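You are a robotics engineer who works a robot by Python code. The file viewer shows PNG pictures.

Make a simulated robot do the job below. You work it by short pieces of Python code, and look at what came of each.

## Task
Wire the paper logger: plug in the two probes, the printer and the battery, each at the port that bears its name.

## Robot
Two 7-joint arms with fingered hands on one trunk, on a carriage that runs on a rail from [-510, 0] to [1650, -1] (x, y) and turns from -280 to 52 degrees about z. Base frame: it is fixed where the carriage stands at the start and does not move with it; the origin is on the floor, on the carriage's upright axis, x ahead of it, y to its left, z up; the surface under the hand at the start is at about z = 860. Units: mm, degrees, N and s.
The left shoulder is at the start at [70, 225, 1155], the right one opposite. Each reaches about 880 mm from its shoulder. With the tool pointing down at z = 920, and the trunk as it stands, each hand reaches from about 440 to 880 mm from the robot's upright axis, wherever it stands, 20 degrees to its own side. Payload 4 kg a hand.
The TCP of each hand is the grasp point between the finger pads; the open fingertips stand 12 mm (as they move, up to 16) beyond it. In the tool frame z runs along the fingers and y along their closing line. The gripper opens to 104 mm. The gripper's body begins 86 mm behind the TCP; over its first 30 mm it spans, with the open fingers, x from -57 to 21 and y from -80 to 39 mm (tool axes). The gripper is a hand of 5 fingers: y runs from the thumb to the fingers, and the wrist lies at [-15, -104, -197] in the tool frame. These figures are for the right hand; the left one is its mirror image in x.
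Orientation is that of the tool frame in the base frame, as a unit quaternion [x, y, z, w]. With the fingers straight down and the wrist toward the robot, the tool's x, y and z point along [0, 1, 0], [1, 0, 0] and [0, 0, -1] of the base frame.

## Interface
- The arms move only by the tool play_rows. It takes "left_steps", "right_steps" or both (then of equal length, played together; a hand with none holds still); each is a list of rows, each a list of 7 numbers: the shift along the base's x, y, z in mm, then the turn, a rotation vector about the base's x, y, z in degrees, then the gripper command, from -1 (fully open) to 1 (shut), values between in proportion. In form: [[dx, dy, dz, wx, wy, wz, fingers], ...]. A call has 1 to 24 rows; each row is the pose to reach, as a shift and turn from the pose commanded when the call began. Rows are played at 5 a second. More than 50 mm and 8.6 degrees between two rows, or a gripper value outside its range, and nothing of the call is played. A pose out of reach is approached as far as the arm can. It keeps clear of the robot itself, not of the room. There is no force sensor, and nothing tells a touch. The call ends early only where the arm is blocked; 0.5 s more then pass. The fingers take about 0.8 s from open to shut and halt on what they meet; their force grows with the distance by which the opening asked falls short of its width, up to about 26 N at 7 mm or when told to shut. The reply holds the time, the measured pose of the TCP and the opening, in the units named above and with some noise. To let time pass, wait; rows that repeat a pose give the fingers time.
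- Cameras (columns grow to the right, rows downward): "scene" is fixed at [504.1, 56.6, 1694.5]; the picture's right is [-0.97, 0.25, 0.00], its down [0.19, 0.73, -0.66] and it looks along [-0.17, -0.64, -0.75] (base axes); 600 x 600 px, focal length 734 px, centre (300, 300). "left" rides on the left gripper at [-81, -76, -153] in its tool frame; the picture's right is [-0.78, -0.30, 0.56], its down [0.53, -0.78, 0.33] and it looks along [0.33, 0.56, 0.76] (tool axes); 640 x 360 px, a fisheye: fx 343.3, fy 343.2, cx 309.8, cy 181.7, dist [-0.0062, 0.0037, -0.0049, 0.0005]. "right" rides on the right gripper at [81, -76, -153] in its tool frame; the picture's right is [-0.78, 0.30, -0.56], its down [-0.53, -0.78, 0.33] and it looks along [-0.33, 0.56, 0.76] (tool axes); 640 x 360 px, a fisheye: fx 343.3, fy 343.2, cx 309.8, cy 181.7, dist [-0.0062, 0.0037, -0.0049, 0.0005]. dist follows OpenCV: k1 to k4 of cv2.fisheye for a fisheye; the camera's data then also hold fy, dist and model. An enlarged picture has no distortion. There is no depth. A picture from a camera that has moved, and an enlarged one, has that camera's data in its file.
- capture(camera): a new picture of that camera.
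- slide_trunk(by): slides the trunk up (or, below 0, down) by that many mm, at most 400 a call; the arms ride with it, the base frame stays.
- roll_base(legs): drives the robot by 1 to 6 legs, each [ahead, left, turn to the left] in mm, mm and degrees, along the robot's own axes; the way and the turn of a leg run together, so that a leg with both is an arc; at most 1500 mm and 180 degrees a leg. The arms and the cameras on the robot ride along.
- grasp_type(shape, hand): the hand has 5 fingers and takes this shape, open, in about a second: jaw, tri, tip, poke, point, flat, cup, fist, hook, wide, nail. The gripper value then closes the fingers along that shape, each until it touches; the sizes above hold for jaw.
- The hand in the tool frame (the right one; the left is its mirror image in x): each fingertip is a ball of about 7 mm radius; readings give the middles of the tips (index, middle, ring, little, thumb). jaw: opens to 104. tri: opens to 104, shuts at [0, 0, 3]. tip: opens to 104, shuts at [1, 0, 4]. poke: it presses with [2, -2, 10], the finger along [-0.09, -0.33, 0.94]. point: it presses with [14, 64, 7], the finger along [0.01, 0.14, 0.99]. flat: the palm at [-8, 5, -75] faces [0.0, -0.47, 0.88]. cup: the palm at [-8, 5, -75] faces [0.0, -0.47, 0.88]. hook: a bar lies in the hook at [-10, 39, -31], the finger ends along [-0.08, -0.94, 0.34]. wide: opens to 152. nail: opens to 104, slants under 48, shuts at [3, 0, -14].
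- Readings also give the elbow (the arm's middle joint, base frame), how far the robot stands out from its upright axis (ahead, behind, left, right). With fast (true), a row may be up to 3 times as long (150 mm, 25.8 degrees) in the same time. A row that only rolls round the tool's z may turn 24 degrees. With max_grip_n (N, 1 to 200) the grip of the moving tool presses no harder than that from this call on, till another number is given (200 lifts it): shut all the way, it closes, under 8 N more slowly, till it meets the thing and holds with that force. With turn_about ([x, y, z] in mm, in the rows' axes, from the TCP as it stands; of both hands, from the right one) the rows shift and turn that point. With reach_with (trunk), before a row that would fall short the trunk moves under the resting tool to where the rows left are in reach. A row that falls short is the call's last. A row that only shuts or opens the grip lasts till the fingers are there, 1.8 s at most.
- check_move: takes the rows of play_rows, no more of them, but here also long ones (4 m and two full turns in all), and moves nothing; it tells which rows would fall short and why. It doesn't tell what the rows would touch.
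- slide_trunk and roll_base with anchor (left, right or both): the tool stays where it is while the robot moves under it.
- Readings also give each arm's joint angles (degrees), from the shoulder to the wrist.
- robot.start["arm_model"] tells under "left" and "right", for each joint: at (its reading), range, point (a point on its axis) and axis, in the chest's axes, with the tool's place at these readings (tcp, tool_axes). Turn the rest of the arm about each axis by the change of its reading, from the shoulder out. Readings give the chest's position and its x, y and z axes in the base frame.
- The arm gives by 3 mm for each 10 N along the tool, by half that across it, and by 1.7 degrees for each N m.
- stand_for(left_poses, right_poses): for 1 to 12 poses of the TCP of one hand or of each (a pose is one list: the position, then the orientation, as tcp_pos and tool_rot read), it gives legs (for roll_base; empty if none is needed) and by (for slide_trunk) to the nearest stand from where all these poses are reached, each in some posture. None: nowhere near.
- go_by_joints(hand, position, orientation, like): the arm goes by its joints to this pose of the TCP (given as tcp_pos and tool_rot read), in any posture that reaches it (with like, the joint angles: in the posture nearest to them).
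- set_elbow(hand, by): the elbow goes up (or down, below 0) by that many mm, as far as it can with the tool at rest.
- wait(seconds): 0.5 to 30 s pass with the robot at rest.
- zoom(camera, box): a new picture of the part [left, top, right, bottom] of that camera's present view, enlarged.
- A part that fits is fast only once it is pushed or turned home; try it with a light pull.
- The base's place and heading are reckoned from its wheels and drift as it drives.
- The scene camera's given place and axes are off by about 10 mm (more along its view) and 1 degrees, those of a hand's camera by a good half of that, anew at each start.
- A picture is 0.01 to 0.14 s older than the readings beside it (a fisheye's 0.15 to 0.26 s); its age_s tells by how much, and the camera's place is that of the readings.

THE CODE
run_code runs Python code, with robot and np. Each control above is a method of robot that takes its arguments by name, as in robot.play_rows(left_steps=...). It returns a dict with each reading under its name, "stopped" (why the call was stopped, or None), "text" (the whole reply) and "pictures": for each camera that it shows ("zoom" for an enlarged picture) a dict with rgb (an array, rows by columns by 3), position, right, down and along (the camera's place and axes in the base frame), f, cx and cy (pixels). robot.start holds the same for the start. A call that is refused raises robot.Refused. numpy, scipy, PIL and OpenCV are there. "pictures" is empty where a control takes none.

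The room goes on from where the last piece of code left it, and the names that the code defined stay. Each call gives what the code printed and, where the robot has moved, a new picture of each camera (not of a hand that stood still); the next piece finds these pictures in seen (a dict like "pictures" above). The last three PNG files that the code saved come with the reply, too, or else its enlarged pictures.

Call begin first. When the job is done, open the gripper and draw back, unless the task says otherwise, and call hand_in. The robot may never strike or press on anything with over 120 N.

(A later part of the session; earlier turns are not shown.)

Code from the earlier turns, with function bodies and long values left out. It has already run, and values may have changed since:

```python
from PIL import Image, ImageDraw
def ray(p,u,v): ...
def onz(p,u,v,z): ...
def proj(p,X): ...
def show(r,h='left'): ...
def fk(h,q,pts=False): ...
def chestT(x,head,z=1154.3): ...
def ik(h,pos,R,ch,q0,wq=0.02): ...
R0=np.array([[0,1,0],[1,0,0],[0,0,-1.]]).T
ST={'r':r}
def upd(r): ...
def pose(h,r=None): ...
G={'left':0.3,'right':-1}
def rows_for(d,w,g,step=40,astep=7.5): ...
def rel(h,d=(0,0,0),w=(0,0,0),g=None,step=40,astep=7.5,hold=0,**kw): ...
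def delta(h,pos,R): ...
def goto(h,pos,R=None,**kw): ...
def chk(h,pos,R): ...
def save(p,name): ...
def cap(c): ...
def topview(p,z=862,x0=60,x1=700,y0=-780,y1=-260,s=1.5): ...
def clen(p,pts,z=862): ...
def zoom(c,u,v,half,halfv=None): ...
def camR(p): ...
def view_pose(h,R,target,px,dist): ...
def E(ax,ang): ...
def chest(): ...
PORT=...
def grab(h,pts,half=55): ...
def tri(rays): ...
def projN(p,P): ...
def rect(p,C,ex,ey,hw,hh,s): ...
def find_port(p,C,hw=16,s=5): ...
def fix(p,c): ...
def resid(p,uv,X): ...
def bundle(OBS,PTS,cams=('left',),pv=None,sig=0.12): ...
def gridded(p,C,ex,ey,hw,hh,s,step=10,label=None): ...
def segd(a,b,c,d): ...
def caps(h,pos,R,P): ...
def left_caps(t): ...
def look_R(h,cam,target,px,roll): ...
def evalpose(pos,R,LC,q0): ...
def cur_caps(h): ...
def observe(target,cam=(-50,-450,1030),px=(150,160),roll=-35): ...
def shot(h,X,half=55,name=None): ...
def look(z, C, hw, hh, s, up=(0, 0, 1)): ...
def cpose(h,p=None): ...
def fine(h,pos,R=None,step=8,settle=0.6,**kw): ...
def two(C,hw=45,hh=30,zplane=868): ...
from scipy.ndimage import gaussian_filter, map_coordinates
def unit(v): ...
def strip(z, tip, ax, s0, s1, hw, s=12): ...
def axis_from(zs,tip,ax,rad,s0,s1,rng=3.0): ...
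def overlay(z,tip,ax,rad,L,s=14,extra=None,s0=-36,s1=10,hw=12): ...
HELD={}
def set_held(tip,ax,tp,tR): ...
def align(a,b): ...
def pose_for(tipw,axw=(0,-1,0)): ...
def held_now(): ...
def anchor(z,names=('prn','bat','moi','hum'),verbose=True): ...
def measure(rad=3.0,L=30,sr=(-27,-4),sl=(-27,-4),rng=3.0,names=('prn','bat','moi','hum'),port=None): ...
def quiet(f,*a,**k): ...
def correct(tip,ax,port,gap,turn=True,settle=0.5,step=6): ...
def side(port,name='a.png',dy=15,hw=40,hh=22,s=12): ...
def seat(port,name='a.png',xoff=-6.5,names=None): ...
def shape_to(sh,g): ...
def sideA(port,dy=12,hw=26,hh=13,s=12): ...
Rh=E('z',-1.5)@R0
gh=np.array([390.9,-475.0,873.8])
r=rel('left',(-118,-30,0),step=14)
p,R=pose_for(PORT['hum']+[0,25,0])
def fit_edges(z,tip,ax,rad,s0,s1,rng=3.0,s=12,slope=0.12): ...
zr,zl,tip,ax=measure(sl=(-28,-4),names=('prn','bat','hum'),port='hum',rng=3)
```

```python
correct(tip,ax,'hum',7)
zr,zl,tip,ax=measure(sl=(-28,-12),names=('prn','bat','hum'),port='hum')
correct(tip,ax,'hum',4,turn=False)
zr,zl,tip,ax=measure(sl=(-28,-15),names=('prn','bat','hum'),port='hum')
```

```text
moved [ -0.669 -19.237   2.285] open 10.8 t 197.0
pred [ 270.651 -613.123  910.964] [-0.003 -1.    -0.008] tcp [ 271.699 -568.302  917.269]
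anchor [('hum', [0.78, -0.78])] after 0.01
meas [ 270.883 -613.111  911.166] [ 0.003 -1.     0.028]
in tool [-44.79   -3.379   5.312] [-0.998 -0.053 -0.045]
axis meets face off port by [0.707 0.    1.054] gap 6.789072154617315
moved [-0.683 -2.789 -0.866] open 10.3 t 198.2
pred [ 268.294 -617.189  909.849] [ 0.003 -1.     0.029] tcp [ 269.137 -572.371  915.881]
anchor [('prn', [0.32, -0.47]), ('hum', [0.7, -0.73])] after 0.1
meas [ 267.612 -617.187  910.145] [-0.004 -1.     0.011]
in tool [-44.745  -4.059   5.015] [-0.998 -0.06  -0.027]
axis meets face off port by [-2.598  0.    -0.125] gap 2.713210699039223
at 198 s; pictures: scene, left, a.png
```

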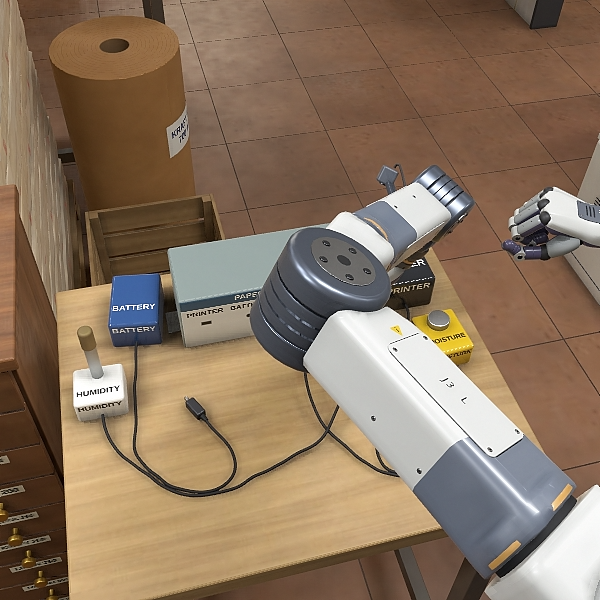

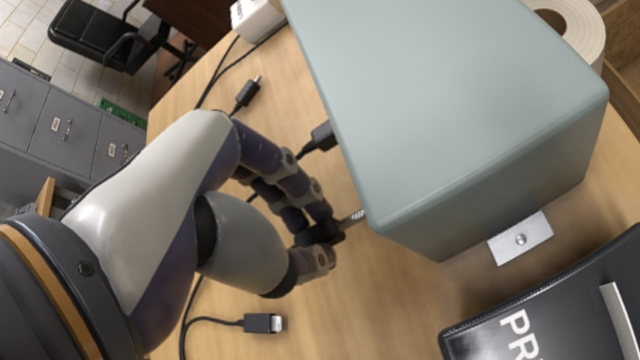

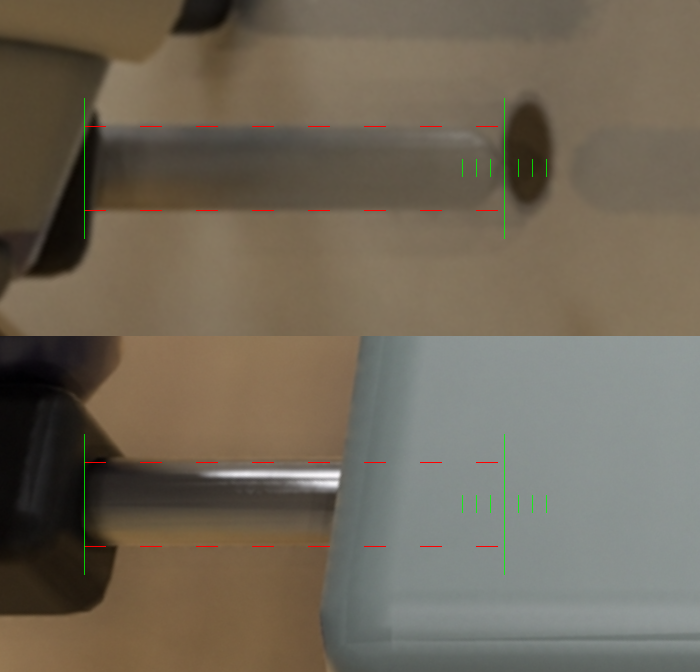

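```python
r=rel('left',(1.8,0,0.5),hold=2)
zr,zl,tip,ax=measure(sl=(-28,-15),names=('prn','bat','hum'),port='hum')
```

```text
pred [ 269.141 -618.383  910.904] [-0.003 -1.     0.012] tcp [ 270.637 -573.564  916.633]
anchor [('prn', [0.13, -0.53]), ('hum', [0.55, -0.97])] after 0.14
meas [ 268.726 -618.362  911.633] [-0.009 -1.     0.028]
in tool [-44.689  -4.469   4.284] [-0.997 -0.066 -0.044]
axis meets face off port by [-1.489  0.     1.377] gap 1.538176071021212
at 199 s; pictures: scene, a.png
```

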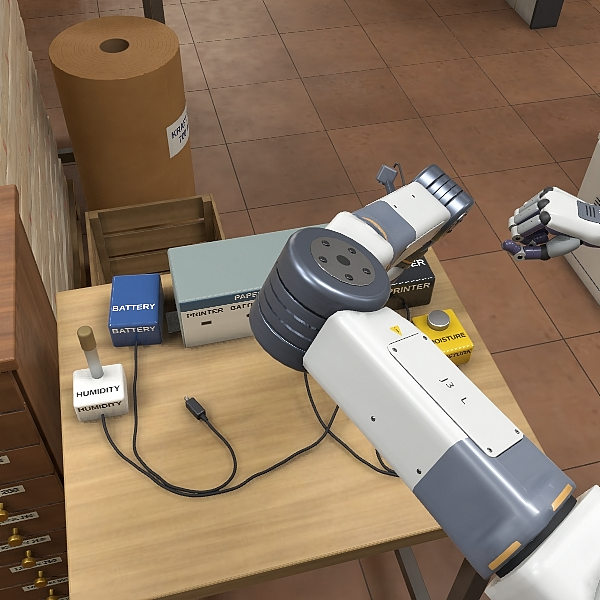

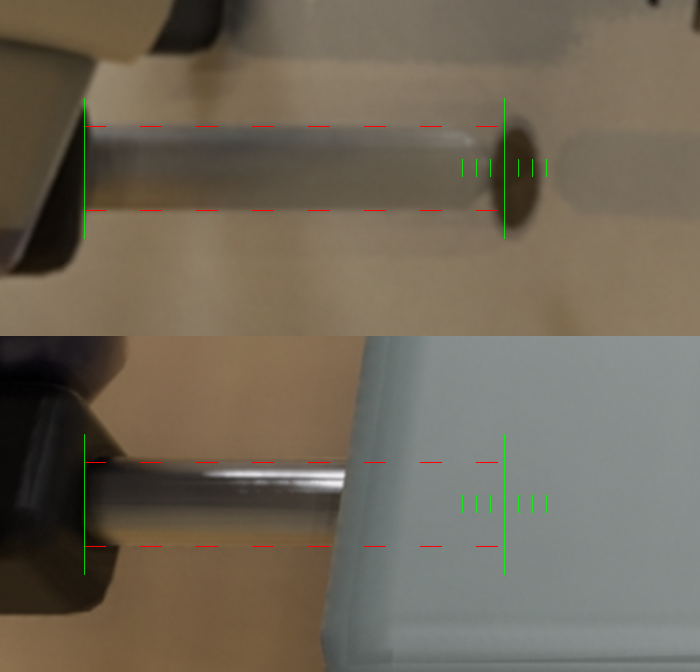

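```python
r=upd(robot.play_rows(left_steps=[[0.9,-1,-0.8,0,0,0,G['left']],[0.9,-3,-0.8,0,0,0,G['left']],[0.9,-6,-0.6,0,0,0,G['left']],[0.9,-9,-0.4,0,0,0,G['left']]]))
print(r['stopped'],r['left_opening'],cpose('left')[0]); side('hum');
```

```text
None 9.5 [ 273.221 -578.649  915.328]
at 201 s; pictures: scene, left, a.png
```

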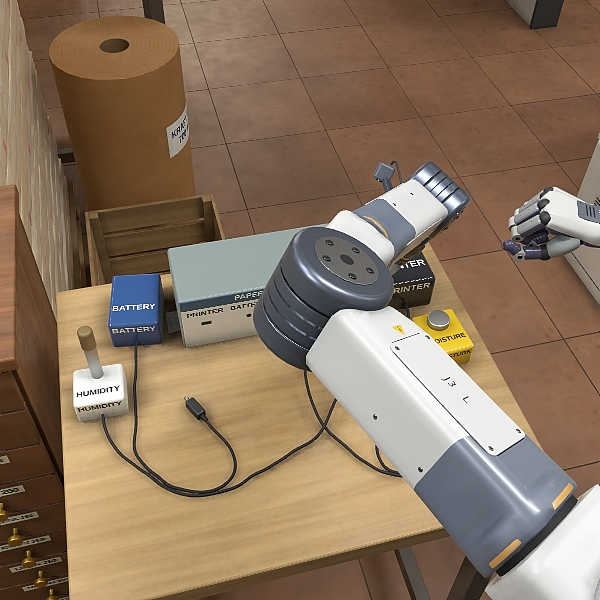

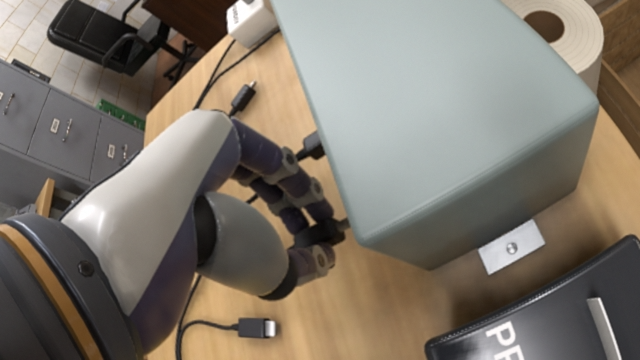

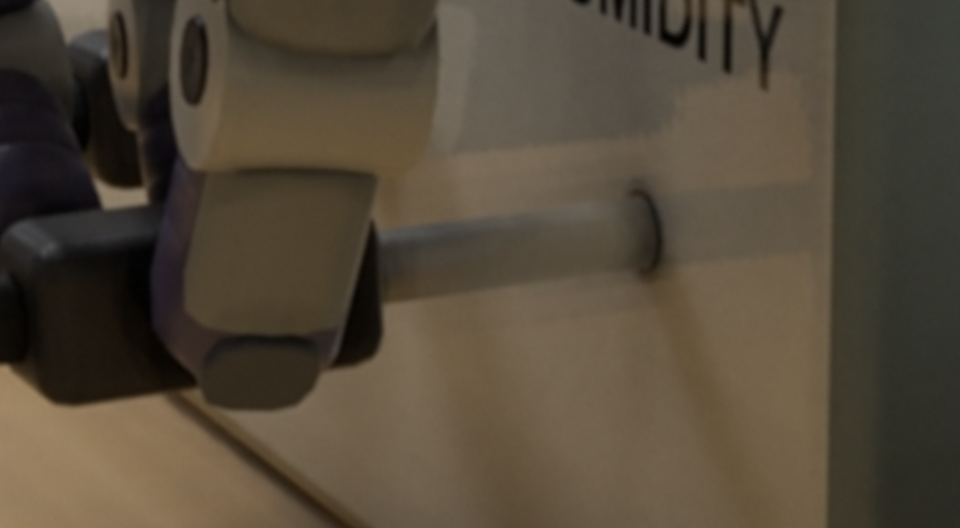

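```python
r=rel('left',(-0.7,-5,0.2),step=3); print(cpose('left')[0]); ims=[sideA('hum',dy=22,hw=38,hh=15,s=8)]
r=rel('left',g=1,hold=1); print(r['left_opening'])
r=rel('left',(0,-10,0),step=3); print(r['stopped'],r['left_opening'],cpose('left')[0]); ims.append(sideA('hum',dy=22,hw=38,hh=15,s=8))
r=rel('left',(0,-7,0),step=3); print(r['stopped'],r['left_opening'],cpose('left')[0]); ims.append(sideA('hum',dy=22,hw=38,hh=15,s=8))
Image.fromarray(np.vstack(ims)).save('a.png')
```

```text
[ 272.754 -585.18   914.717]
7.5
None 8.4 [ 272.735 -592.297  915.937]
None 8.3 [ 271.631 -597.212  915.845]
at 206 s; pictures: scene, left, a.png
```

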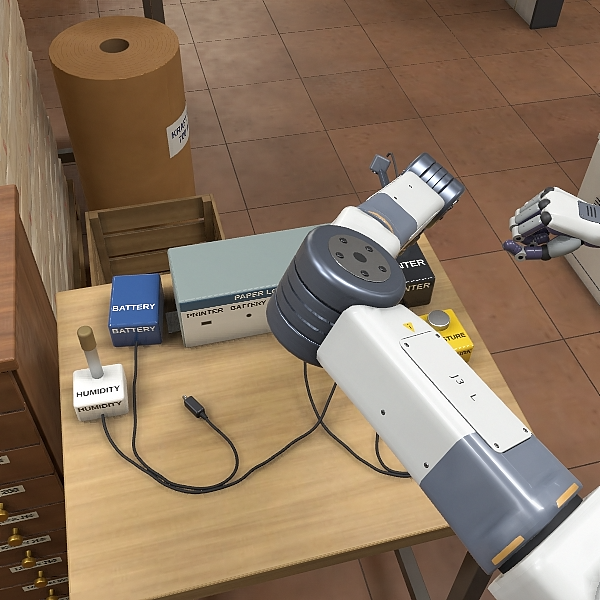

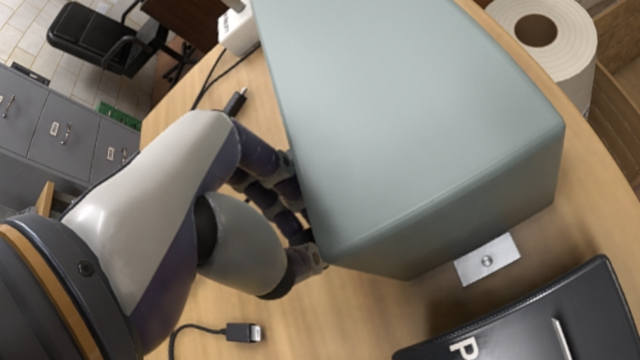

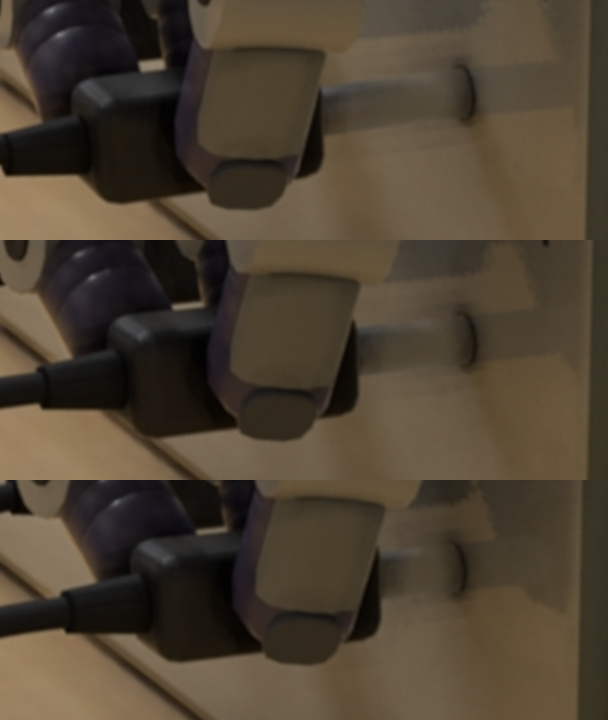

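```python
r=rel('left',(0,4,0),step=3); r=rel('left',g=0.55,hold=1); r=rel('left',(0,5,12),step=6)
fine('left',np.array([270.2,-560,975]),R0,step=15,settle=0)
shape_to('tip',0.5)
seat('hum');
```

```text
at [ 270.626 -558.878  975.353] err [0.426 1.122 0.353] [-0.391  0.107  0.305] open 25.0
tip 25.4 [[-0.2, 20.1, 4.8], [9.0, -4.4, -47.6], [25.1, -6.9, -54.8], [35.6, -8.1, -62.0], [-0.1, -21.2, 3.3]]
anchor [('prn', [-1.09, 0.01]), ('bat', [-0.87, -0.09])] after 0.06
at 213 s; pictures: scene, left, a.png
```

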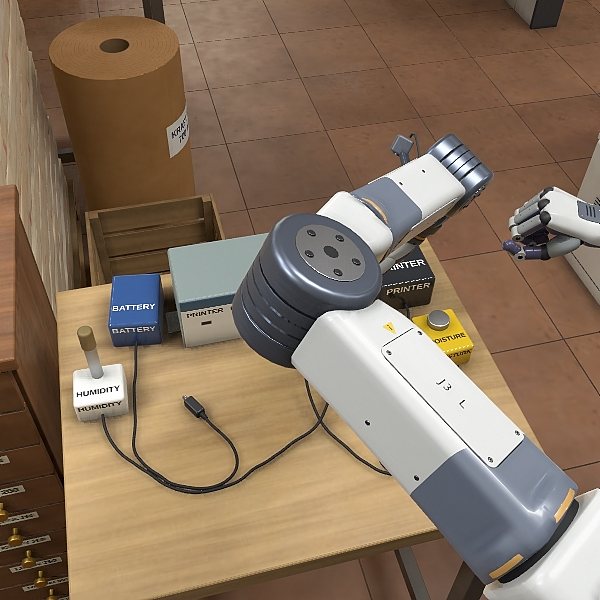

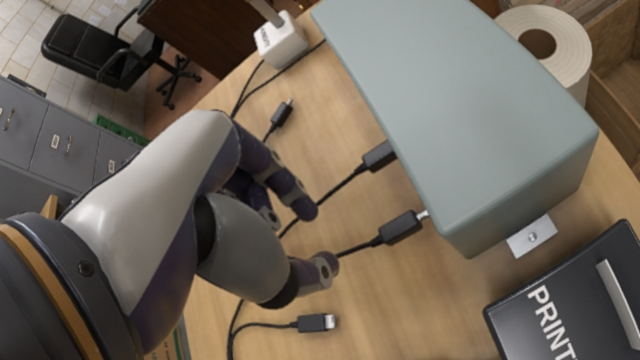

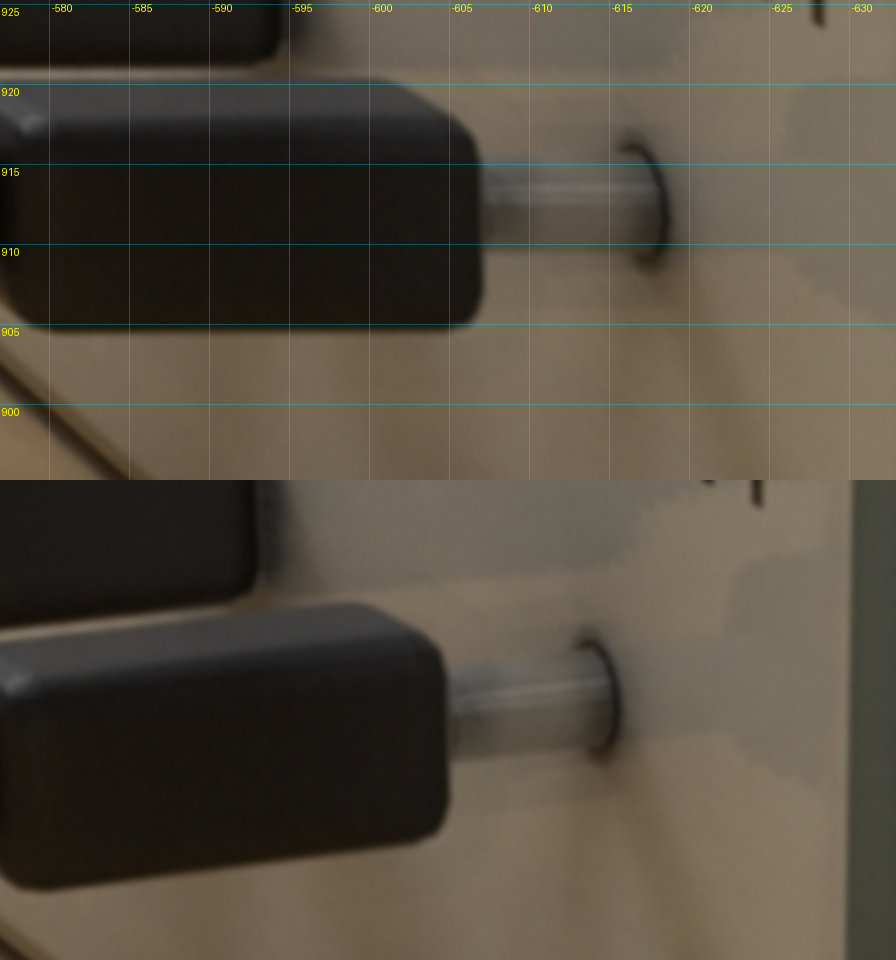

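```python
fine('left',np.array([270.2,-585.5,935]),R0,step=12,settle=0.3)
fine('left',np.array([270.2,-585.5,914.2]),R0,step=7,settle=0.5)
ims=[]
r=rel('left',g=1,hold=2); print(r['left_opening'],cpose('left')[0]); ims.append(sideA('hum',dy=16,hw=30))
for d in (10,6,4):
    r=rel('left',(0,-d,0),step=3,hold=1); print(r['stopped'],r['left_opening'],cpose('left')[0],r['left_fingertips'][0],r['left_fingertips'][4]); ims.append(sideA('hum',dy=16,hw=30))
Image.fromarray(np.vstack([np.hstack(ims[:2]),np.hstack(ims[2:])])).save('a.png')
```

```text
Traceback (most recent call last):
  File "code56", line 2, in <module>
    fine('left',np.array([270.2,-585.5,935]),R0,step=12,settle=0.3)
    ~~~~^^^^^^^^^^^^^^^^^^^^^^^^^^^^^^^^^^^^^^^^^^^^^^^^^^^^^^^^^^^
  File "code24", line 5, in fine
    if settle: upd(robot.wait(seconds=settle))
                   ~~~~~~~~~~^^^^^^^^^^^^^^^^
Refused: 0.3 is not a number from 0.5 to 30
at 214 s; pictures: scene, left
```

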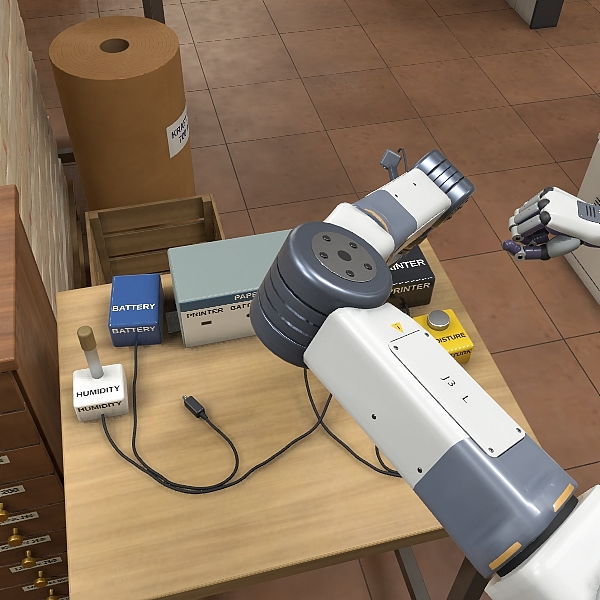

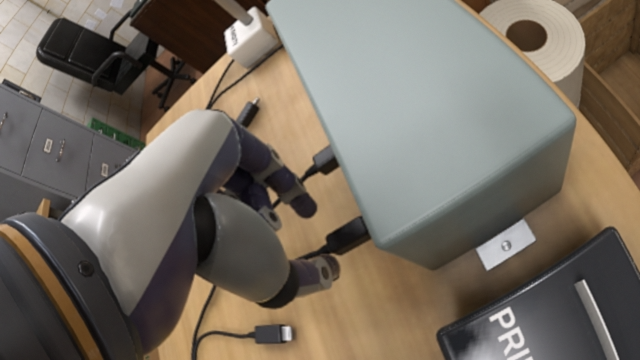

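```python
upd(robot.wait(seconds=0.5))
fine('left',np.array([270.2,-585.5,914.2]),R0,step=7,settle=0.5)
ims=[]
r=rel('left',g=1,hold=2); print(r['left_opening'],cpose('left')[0]); ims.append(sideA('hum',dy=16,hw=30))
for d in (10,6,4):
    r=rel('left',(0,-d,0),step=3,hold=1); print(r['stopped'],r['left_opening'],cpose('left')[0],r['left_fingertips'][0],r['left_fingertips'][4]); ims.append(sideA('hum',dy=16,hw=30))
Image.fromarray(np.vstack([np.hstack(ims[:2]),np.hstack(ims[2:])])).save('a.png')
```

```text
at [ 269.83  -585.753  915.448] err [-0.37  -0.253  1.248] [ 0.226 -0.058 -0.305] open 24.6
7.4 [ 270.202 -585.558  915.485]
None 7.3 [ 270.833 -590.531  914.471] [-1.6, 10.8, 3.9] [1.7, -11.6, 1.9]
None 7.3 [ 269.863 -597.086  913.488] [-1.6, 10.8, 3.9] [1.7, -11.6, 1.9]
None 7.3 [ 269.629 -600.771  912.988] [-1.6, 10.8, 3.9] [1.7, -11.6, 1.9]
at 220 s; pictures: scene, left, a.png
```

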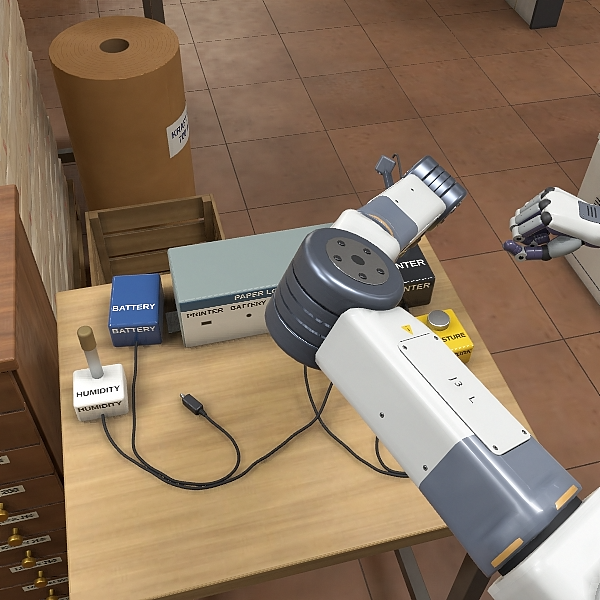

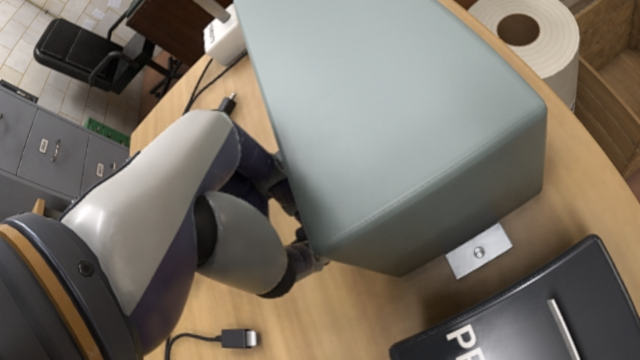

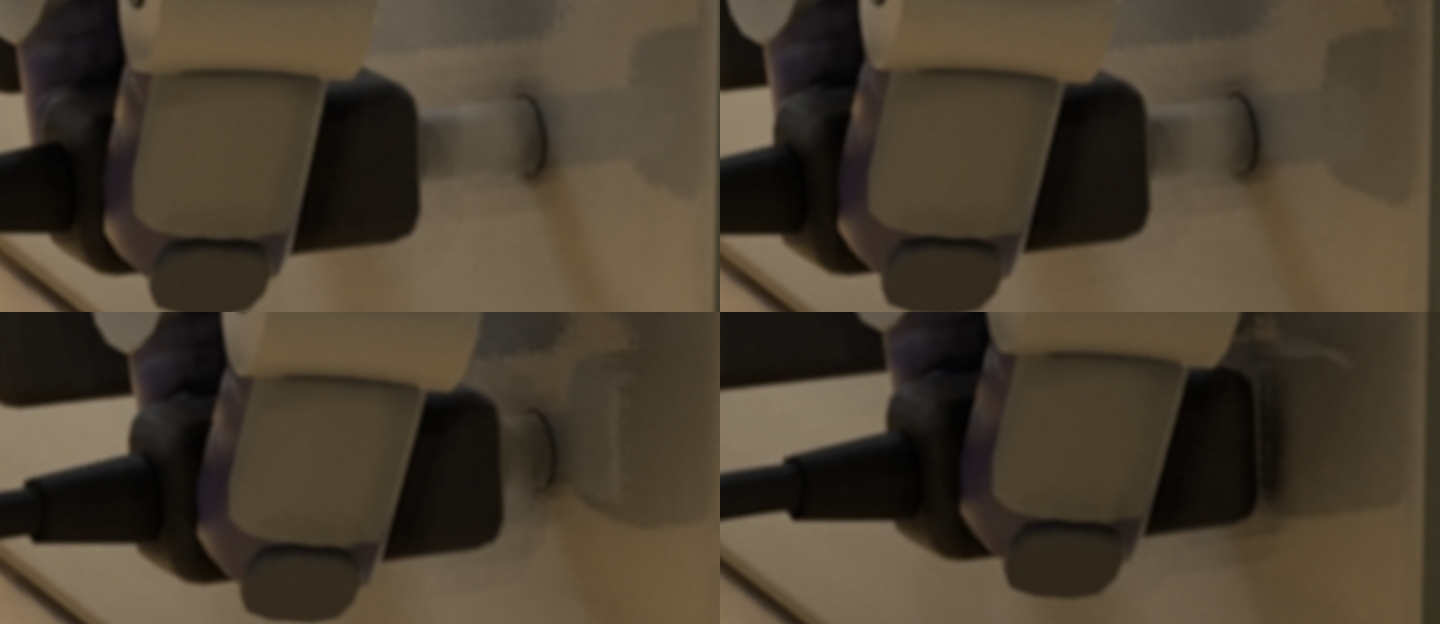

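```python
ims=[]
r=rel('left',(0,-3,0),step=3,hold=1); print(r['stopped'],r['left_opening'],cpose('left')[0],r['left_fingertips'][0],r['left_fingertips'][4]); ims.append(sideA('hum',dy=16,hw=30))
r=rel('left',(0,8,0),step=3,hold=1); print(r['stopped'],r['left_opening'],cpose('left')[0],r['left_fingertips'][0],r['left_fingertips'][4]); ims.append(sideA('hum',dy=16,hw=30))
r=rel('left',g=0.5,hold=1); print(cpose('left')[0]); r=rel('left',(0,5,12),step=6); r=rel('left',(0,30,55),step=14); upd(robot.wait(seconds=0.5))
Image.fromarray(np.hstack(ims)).save('b.png')
seat('hum');
```

```text
None 7.3 [ 269.558 -601.116  912.889] [-1.6, 10.8, 3.9] [1.7, -11.6, 1.9]
None 7.6 [ 268.466 -600.097  913.501] [-1.6, 10.8, 3.9] [0.8, -11.1, 2.5]
[ 269.808 -601.204  912.   ]
anchor [('prn', [-0.76, -1.59]), ('bat', [-0.61, -1.64])] after 0.09
at 226 s; pictures: scene, left, b.png, a.png
```

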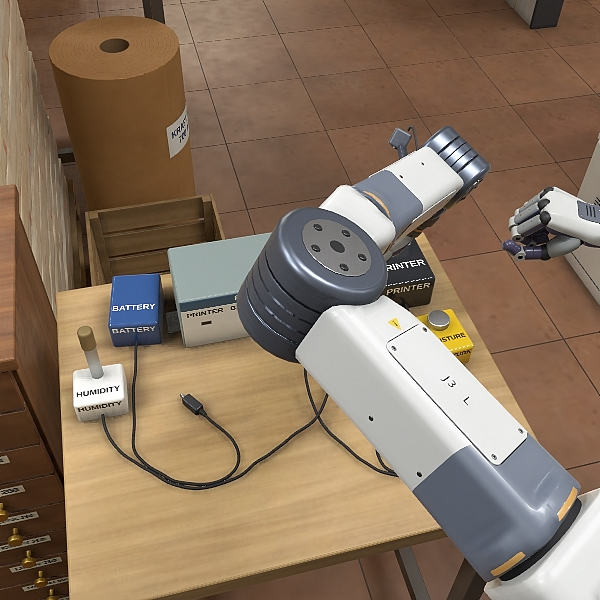

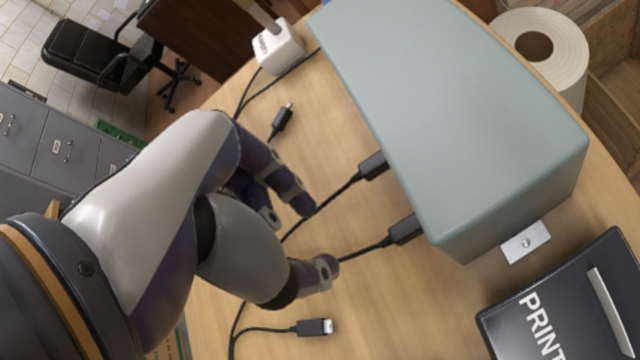

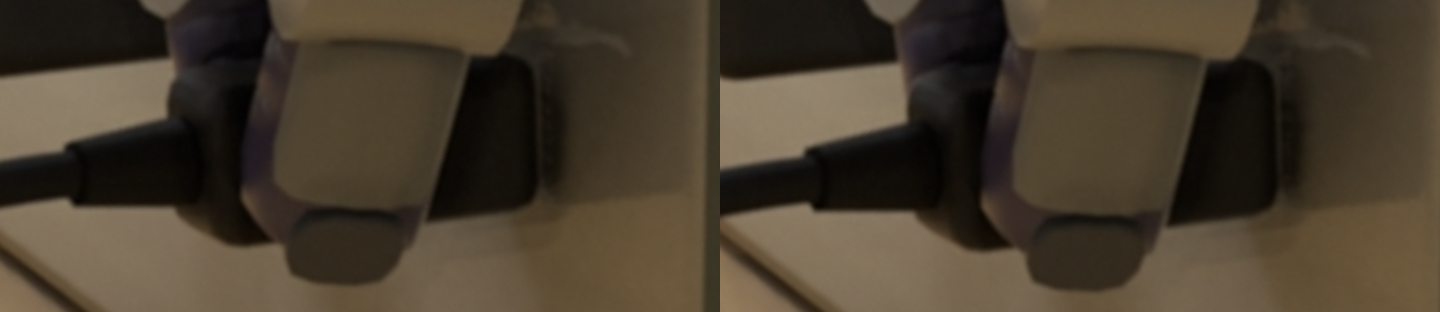

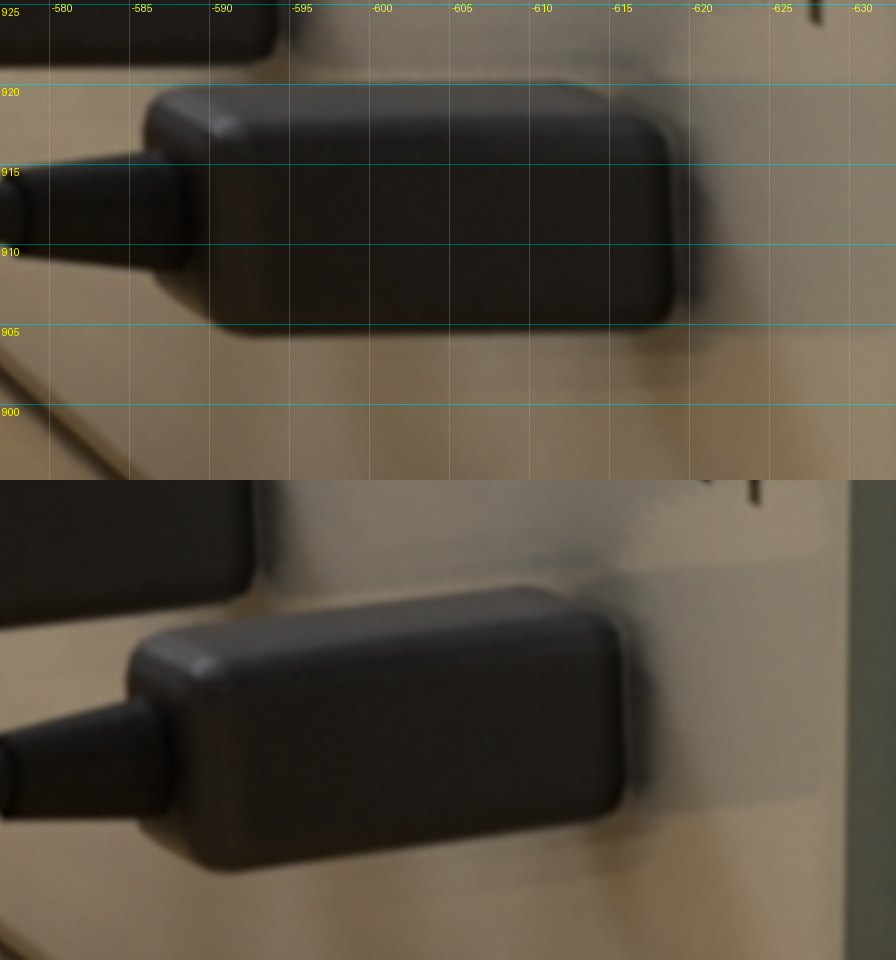

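```python
fine('left',np.array([300,-470,1040]),R0,step=25,settle=0)
shape_to('tri',0.45)
Rv=E('y',20)@E('z',-60)@R0
print(chk('left',(400,-440,1090),Rv))
r=goto('left',(400,-440,1090),Rv); upd(robot.wait(seconds=0.7))
L=fix(cap('left'),'left')
Image.fromarray(gridded(L,(370,-500,865),(-1,0,0),(0,1,0),310,200,2,step=50)).save('a.png')
zu=shot('left',(250,-470,865),60)
Image.fromarray(gridded(zu,(250,-460,866),(-1,0,0),(0,1,0),45,50,8)).save('b.png')
```

```text
at [ 297.347 -470.803 1038.43 ] err [-2.653 -0.803 -1.57 ] [-0.013 -0.075  0.207] open 27.7
tri 25.3 [[-9.3, 21.7, 4.4], [8.2, 20.7, 3.7], [25.2, -7.0, -56.2], [36.3, -7.8, -62.0], [0.2, -20.8, 2.7]]
every row is in reach
left fingertips at the last pose, as now bent (base frame): [[402.0, -461.0, 1087.0], [416.0, -452.0, 1082.0], [437.0, -420.0, 1138.0], [447.0, -413.0, 1141.0], [390.0, -420.0, 1092.0]]
at 235 s; pictures: scene, left, a.png, b.png
```

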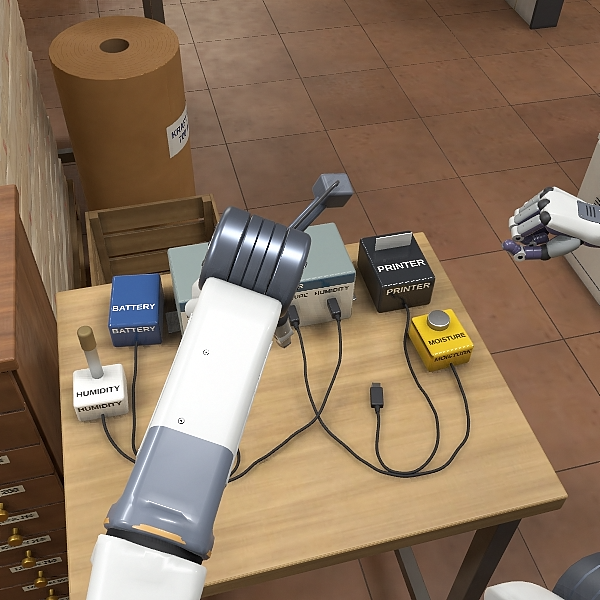

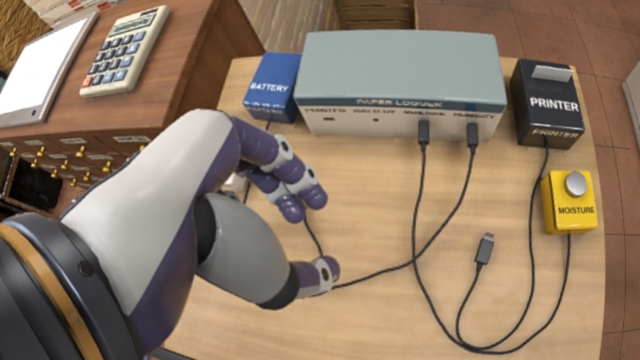

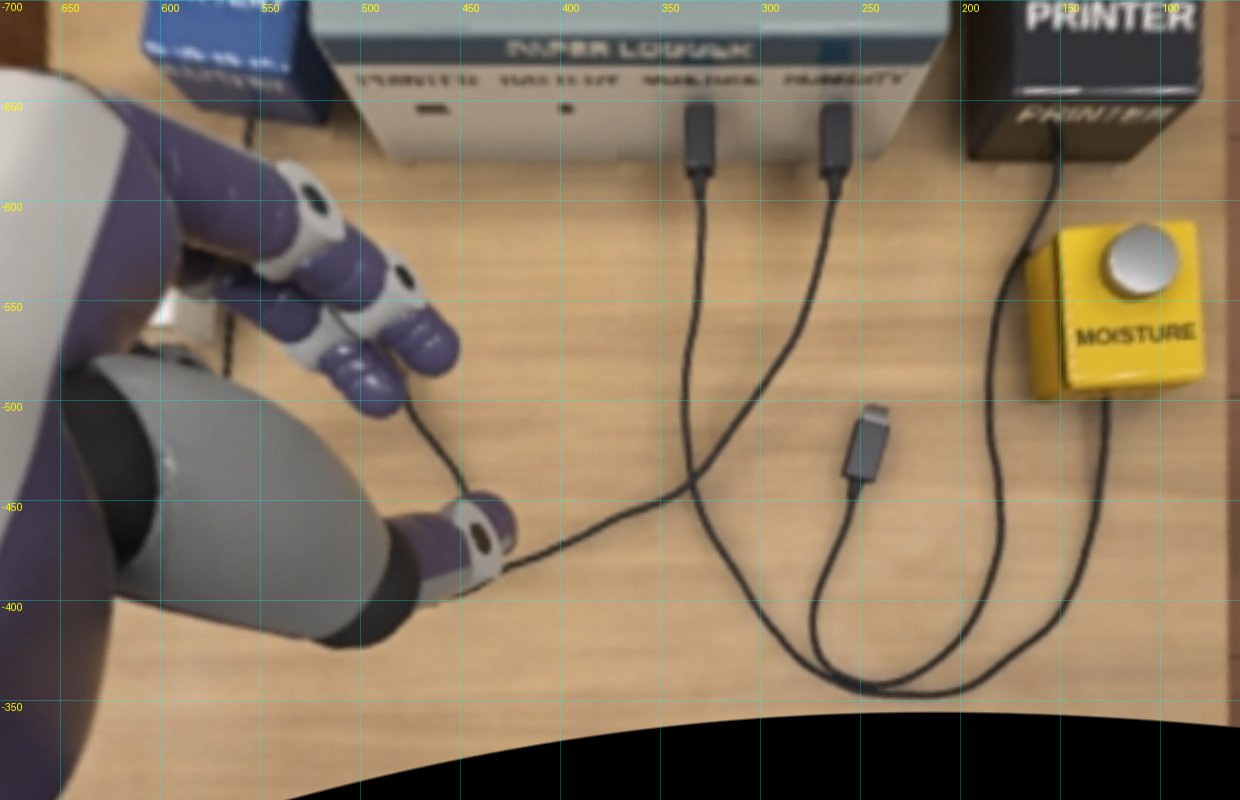

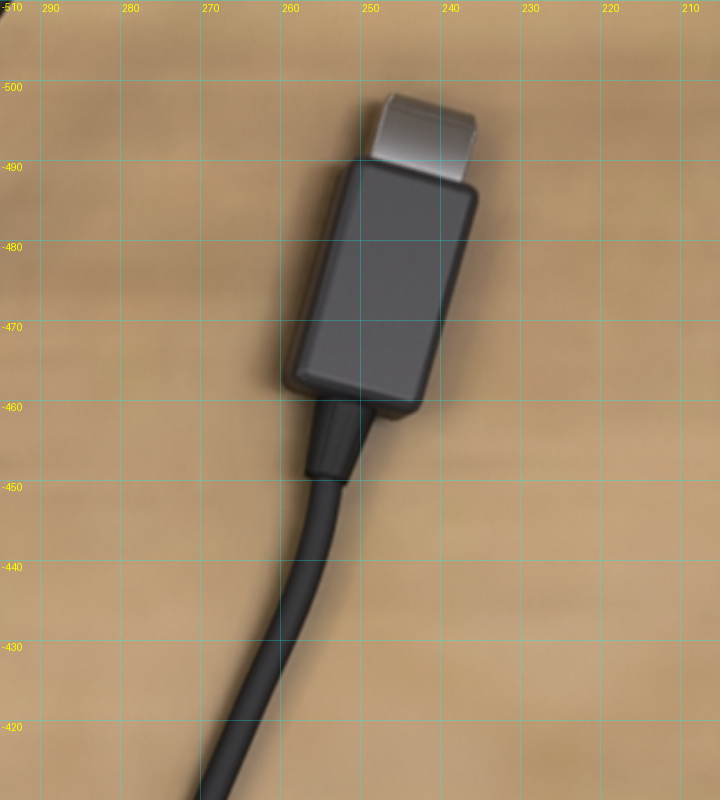

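```python
Ru=E('z',-15.5)@R0
gu=np.array([247.4,-474.5,0])+Ru@np.array([1.5,0,0]); print(gu)
r=goto('left',(gu[0],gu[1],980),Ru)
observe((247,-475,880),cam=(-110,-400,960),roll=-50)
fine('left',np.array([gu[0],gu[1],905]),Ru,step=15,settle=0.7)
C=np.array([247.4,-474.5,866.])
zr=shot('right',C,54); zl=shot('left',C,70)
axu=Ru@np.array([-1,0,0.]); lat=Ru@np.array([0,1,0.])
Image.fromarray(gridded(zr,C-lat*8,axu,(0,0,-1),32,16,14,step=5)).save('a.png')
Image.fromarray(gridded(zl,C,(-1,0,0),(0,1,0),40,40,9)).save('b.png')
```

```text
[ 247.801 -473.055    0.   ]
obs [  35. -521.  959.] err 0 mg 36 left 130 table 58 trunk 261
at [ 251.022 -471.783  904.505] err [ 3.221  1.271 -0.495] [ 0.056 -0.12   0.134] open 26.8
at 241 s; pictures: scene, right, left, a.png, b.png
```

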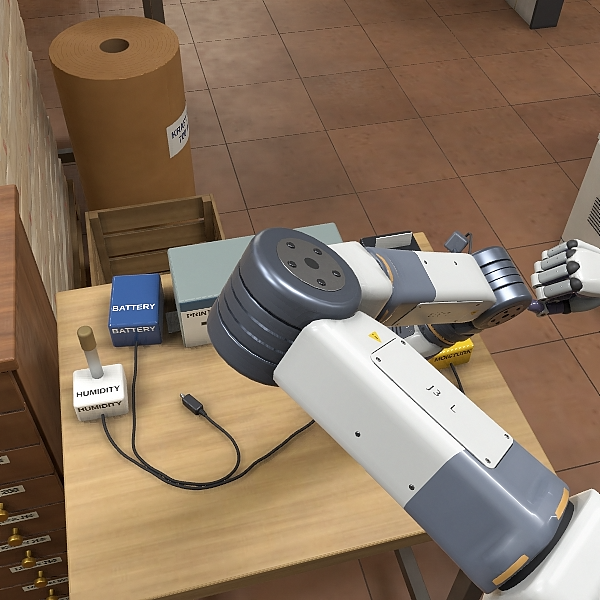

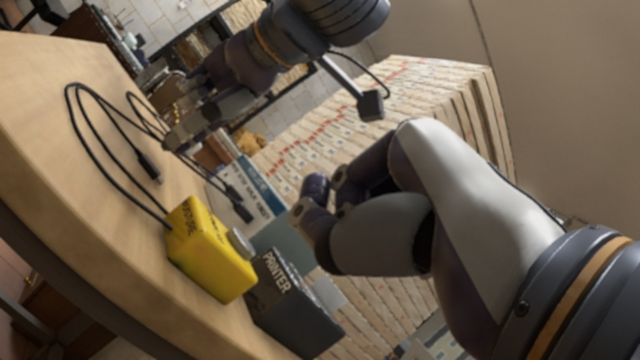

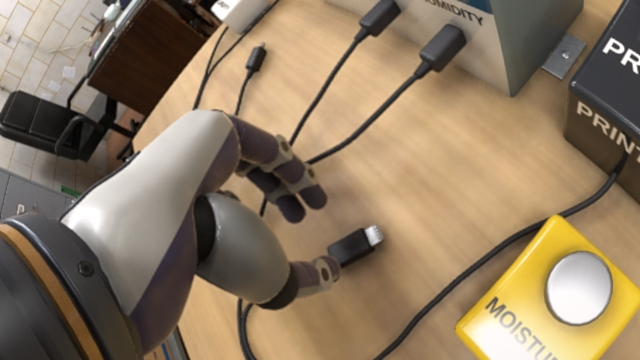

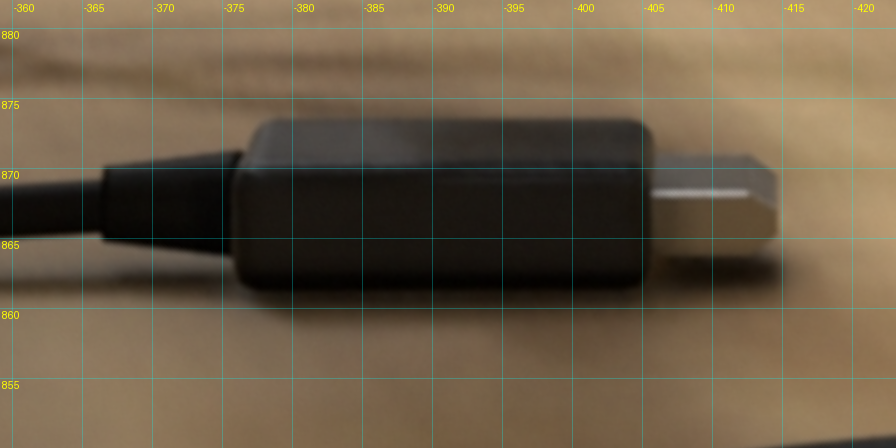

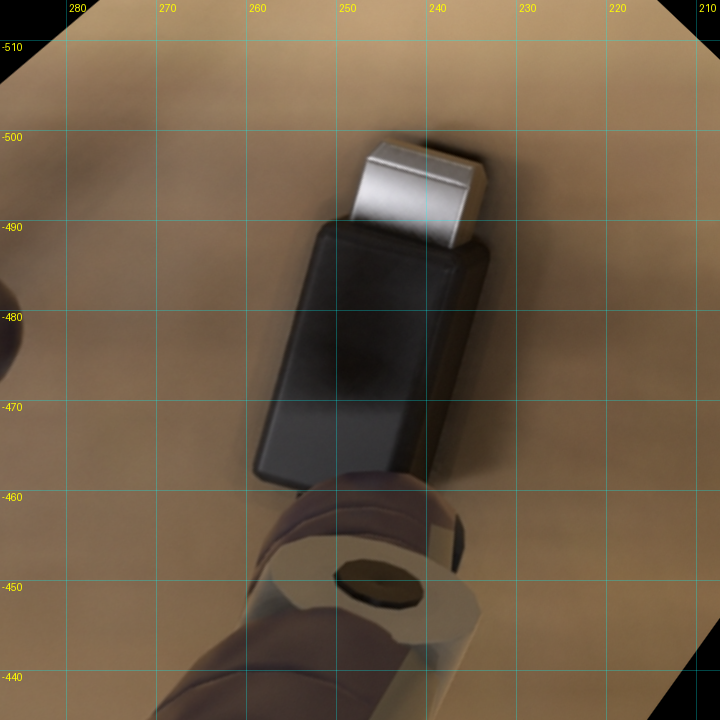

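```python
gu=np.array([246.7,-475.0,872.4])+Ru@np.array([1.0,0,0])
fine('left',gu+[0,0,12],Ru,step=8,settle=0.5)
fine('left',gu+[0,0,0.3],Ru,step=4,settle=0.5)
def usbviews(C):
    zr=shot('right',C,54); zl=shot('left',C,70)
    Image.fromarray(look(zr,C+[0,0,5],36,20,12)).save('a.png')
    Image.fromarray(gridded(zl,C,(-1,0,0),(0,1,0),40,40,9)).save('b.png'); return zr,zl
zr,zl=usbviews(C); print(ST['r']['left_fingertips'])
```

```text
at [ 246.938 -473.545  886.557] err [-0.029  0.492  2.157] [ 0.054 -0.032  0.282] open 26.8
at [ 247.221 -473.976  872.715] err [0.254 0.06  0.015] [ 0.058 -0.065 -0.405] open 26.8
[[-9.3, 21.7, 4.4], [8.2, 20.7, 3.7], [25.0, -6.6, -55.2], [36.3, -7.8, -62.0], [0.7, -21.8, 3.6]]
at 245 s; pictures: scene, left, a.png, b.png
```

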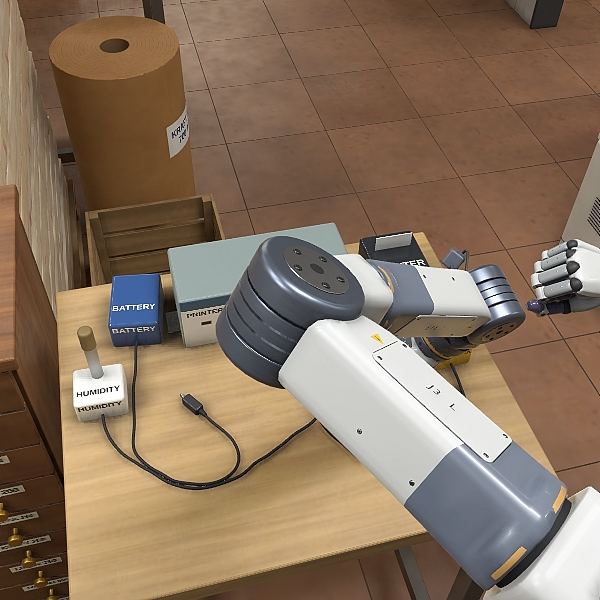

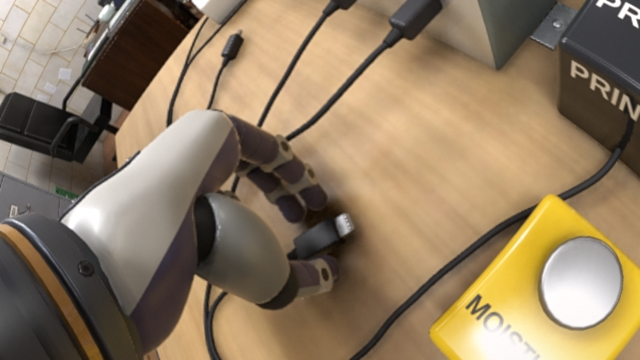

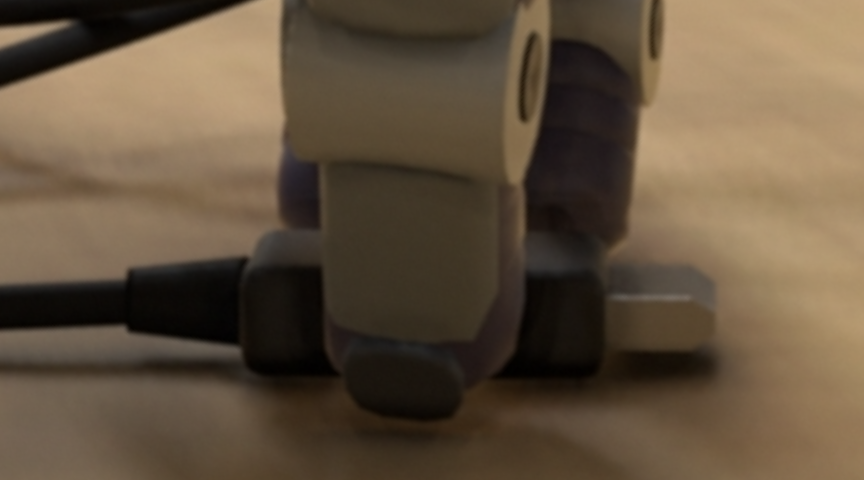

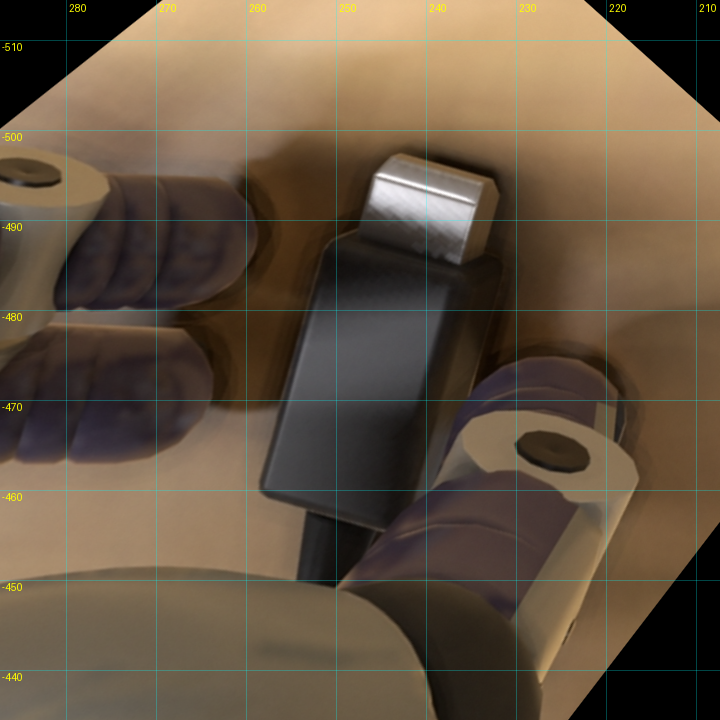

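```python
d=Ru@np.array([2.5,-0.7,0]); r=rel('left',d+[0,0,-0.5],hold=1); print(cpose('left')[0])
r=rel('left',g=0.77,hold=3); print(r['left_opening'],r['left_fingertips'])
zr=shot('right',C,54); i0=look(zr,C+[0,0,5],36,20,10)
r=rel('left',(0,0,20),step=5); upd(robot.wait(seconds=0.5)); r=ST['r']; print(r['left_opening'],r['left_fingertips'])
tp,tR=cpose('left'); C2=tp+tR@np.array([-3,0,6.5]); print(tp)
zr=shot('right',C2,54); zl=shot('left',C2,60)
Image.fromarray(np.vstack([i0,look(zr,C2+[0,0,5],36,20,10)])).save('a.png')
Image.fromarray(gridded(zl,C2,(-1,0,0),(0,1,0),30,30,12)).save('b.png')
```

```text
[ 247.183 -472.419  871.587]
15.2 [[-8.2, 14.2, 4.1], [9.1, 12.7, 3.1], [25.5, -5.6, -65.4], [36.9, -5.0, -70.0], [-0.7, -13.7, 1.7]]
14.8 [[-8.2, 14.2, 4.1], [7.8, 14.6, 3.3], [24.7, -3.0, -64.8], [36.9, -5.0, -70.0], [-0.7, -13.7, 1.7]]
[ 247.771 -473.455  893.265]
at 249 s; pictures: scene, left, a.png, b.png
```

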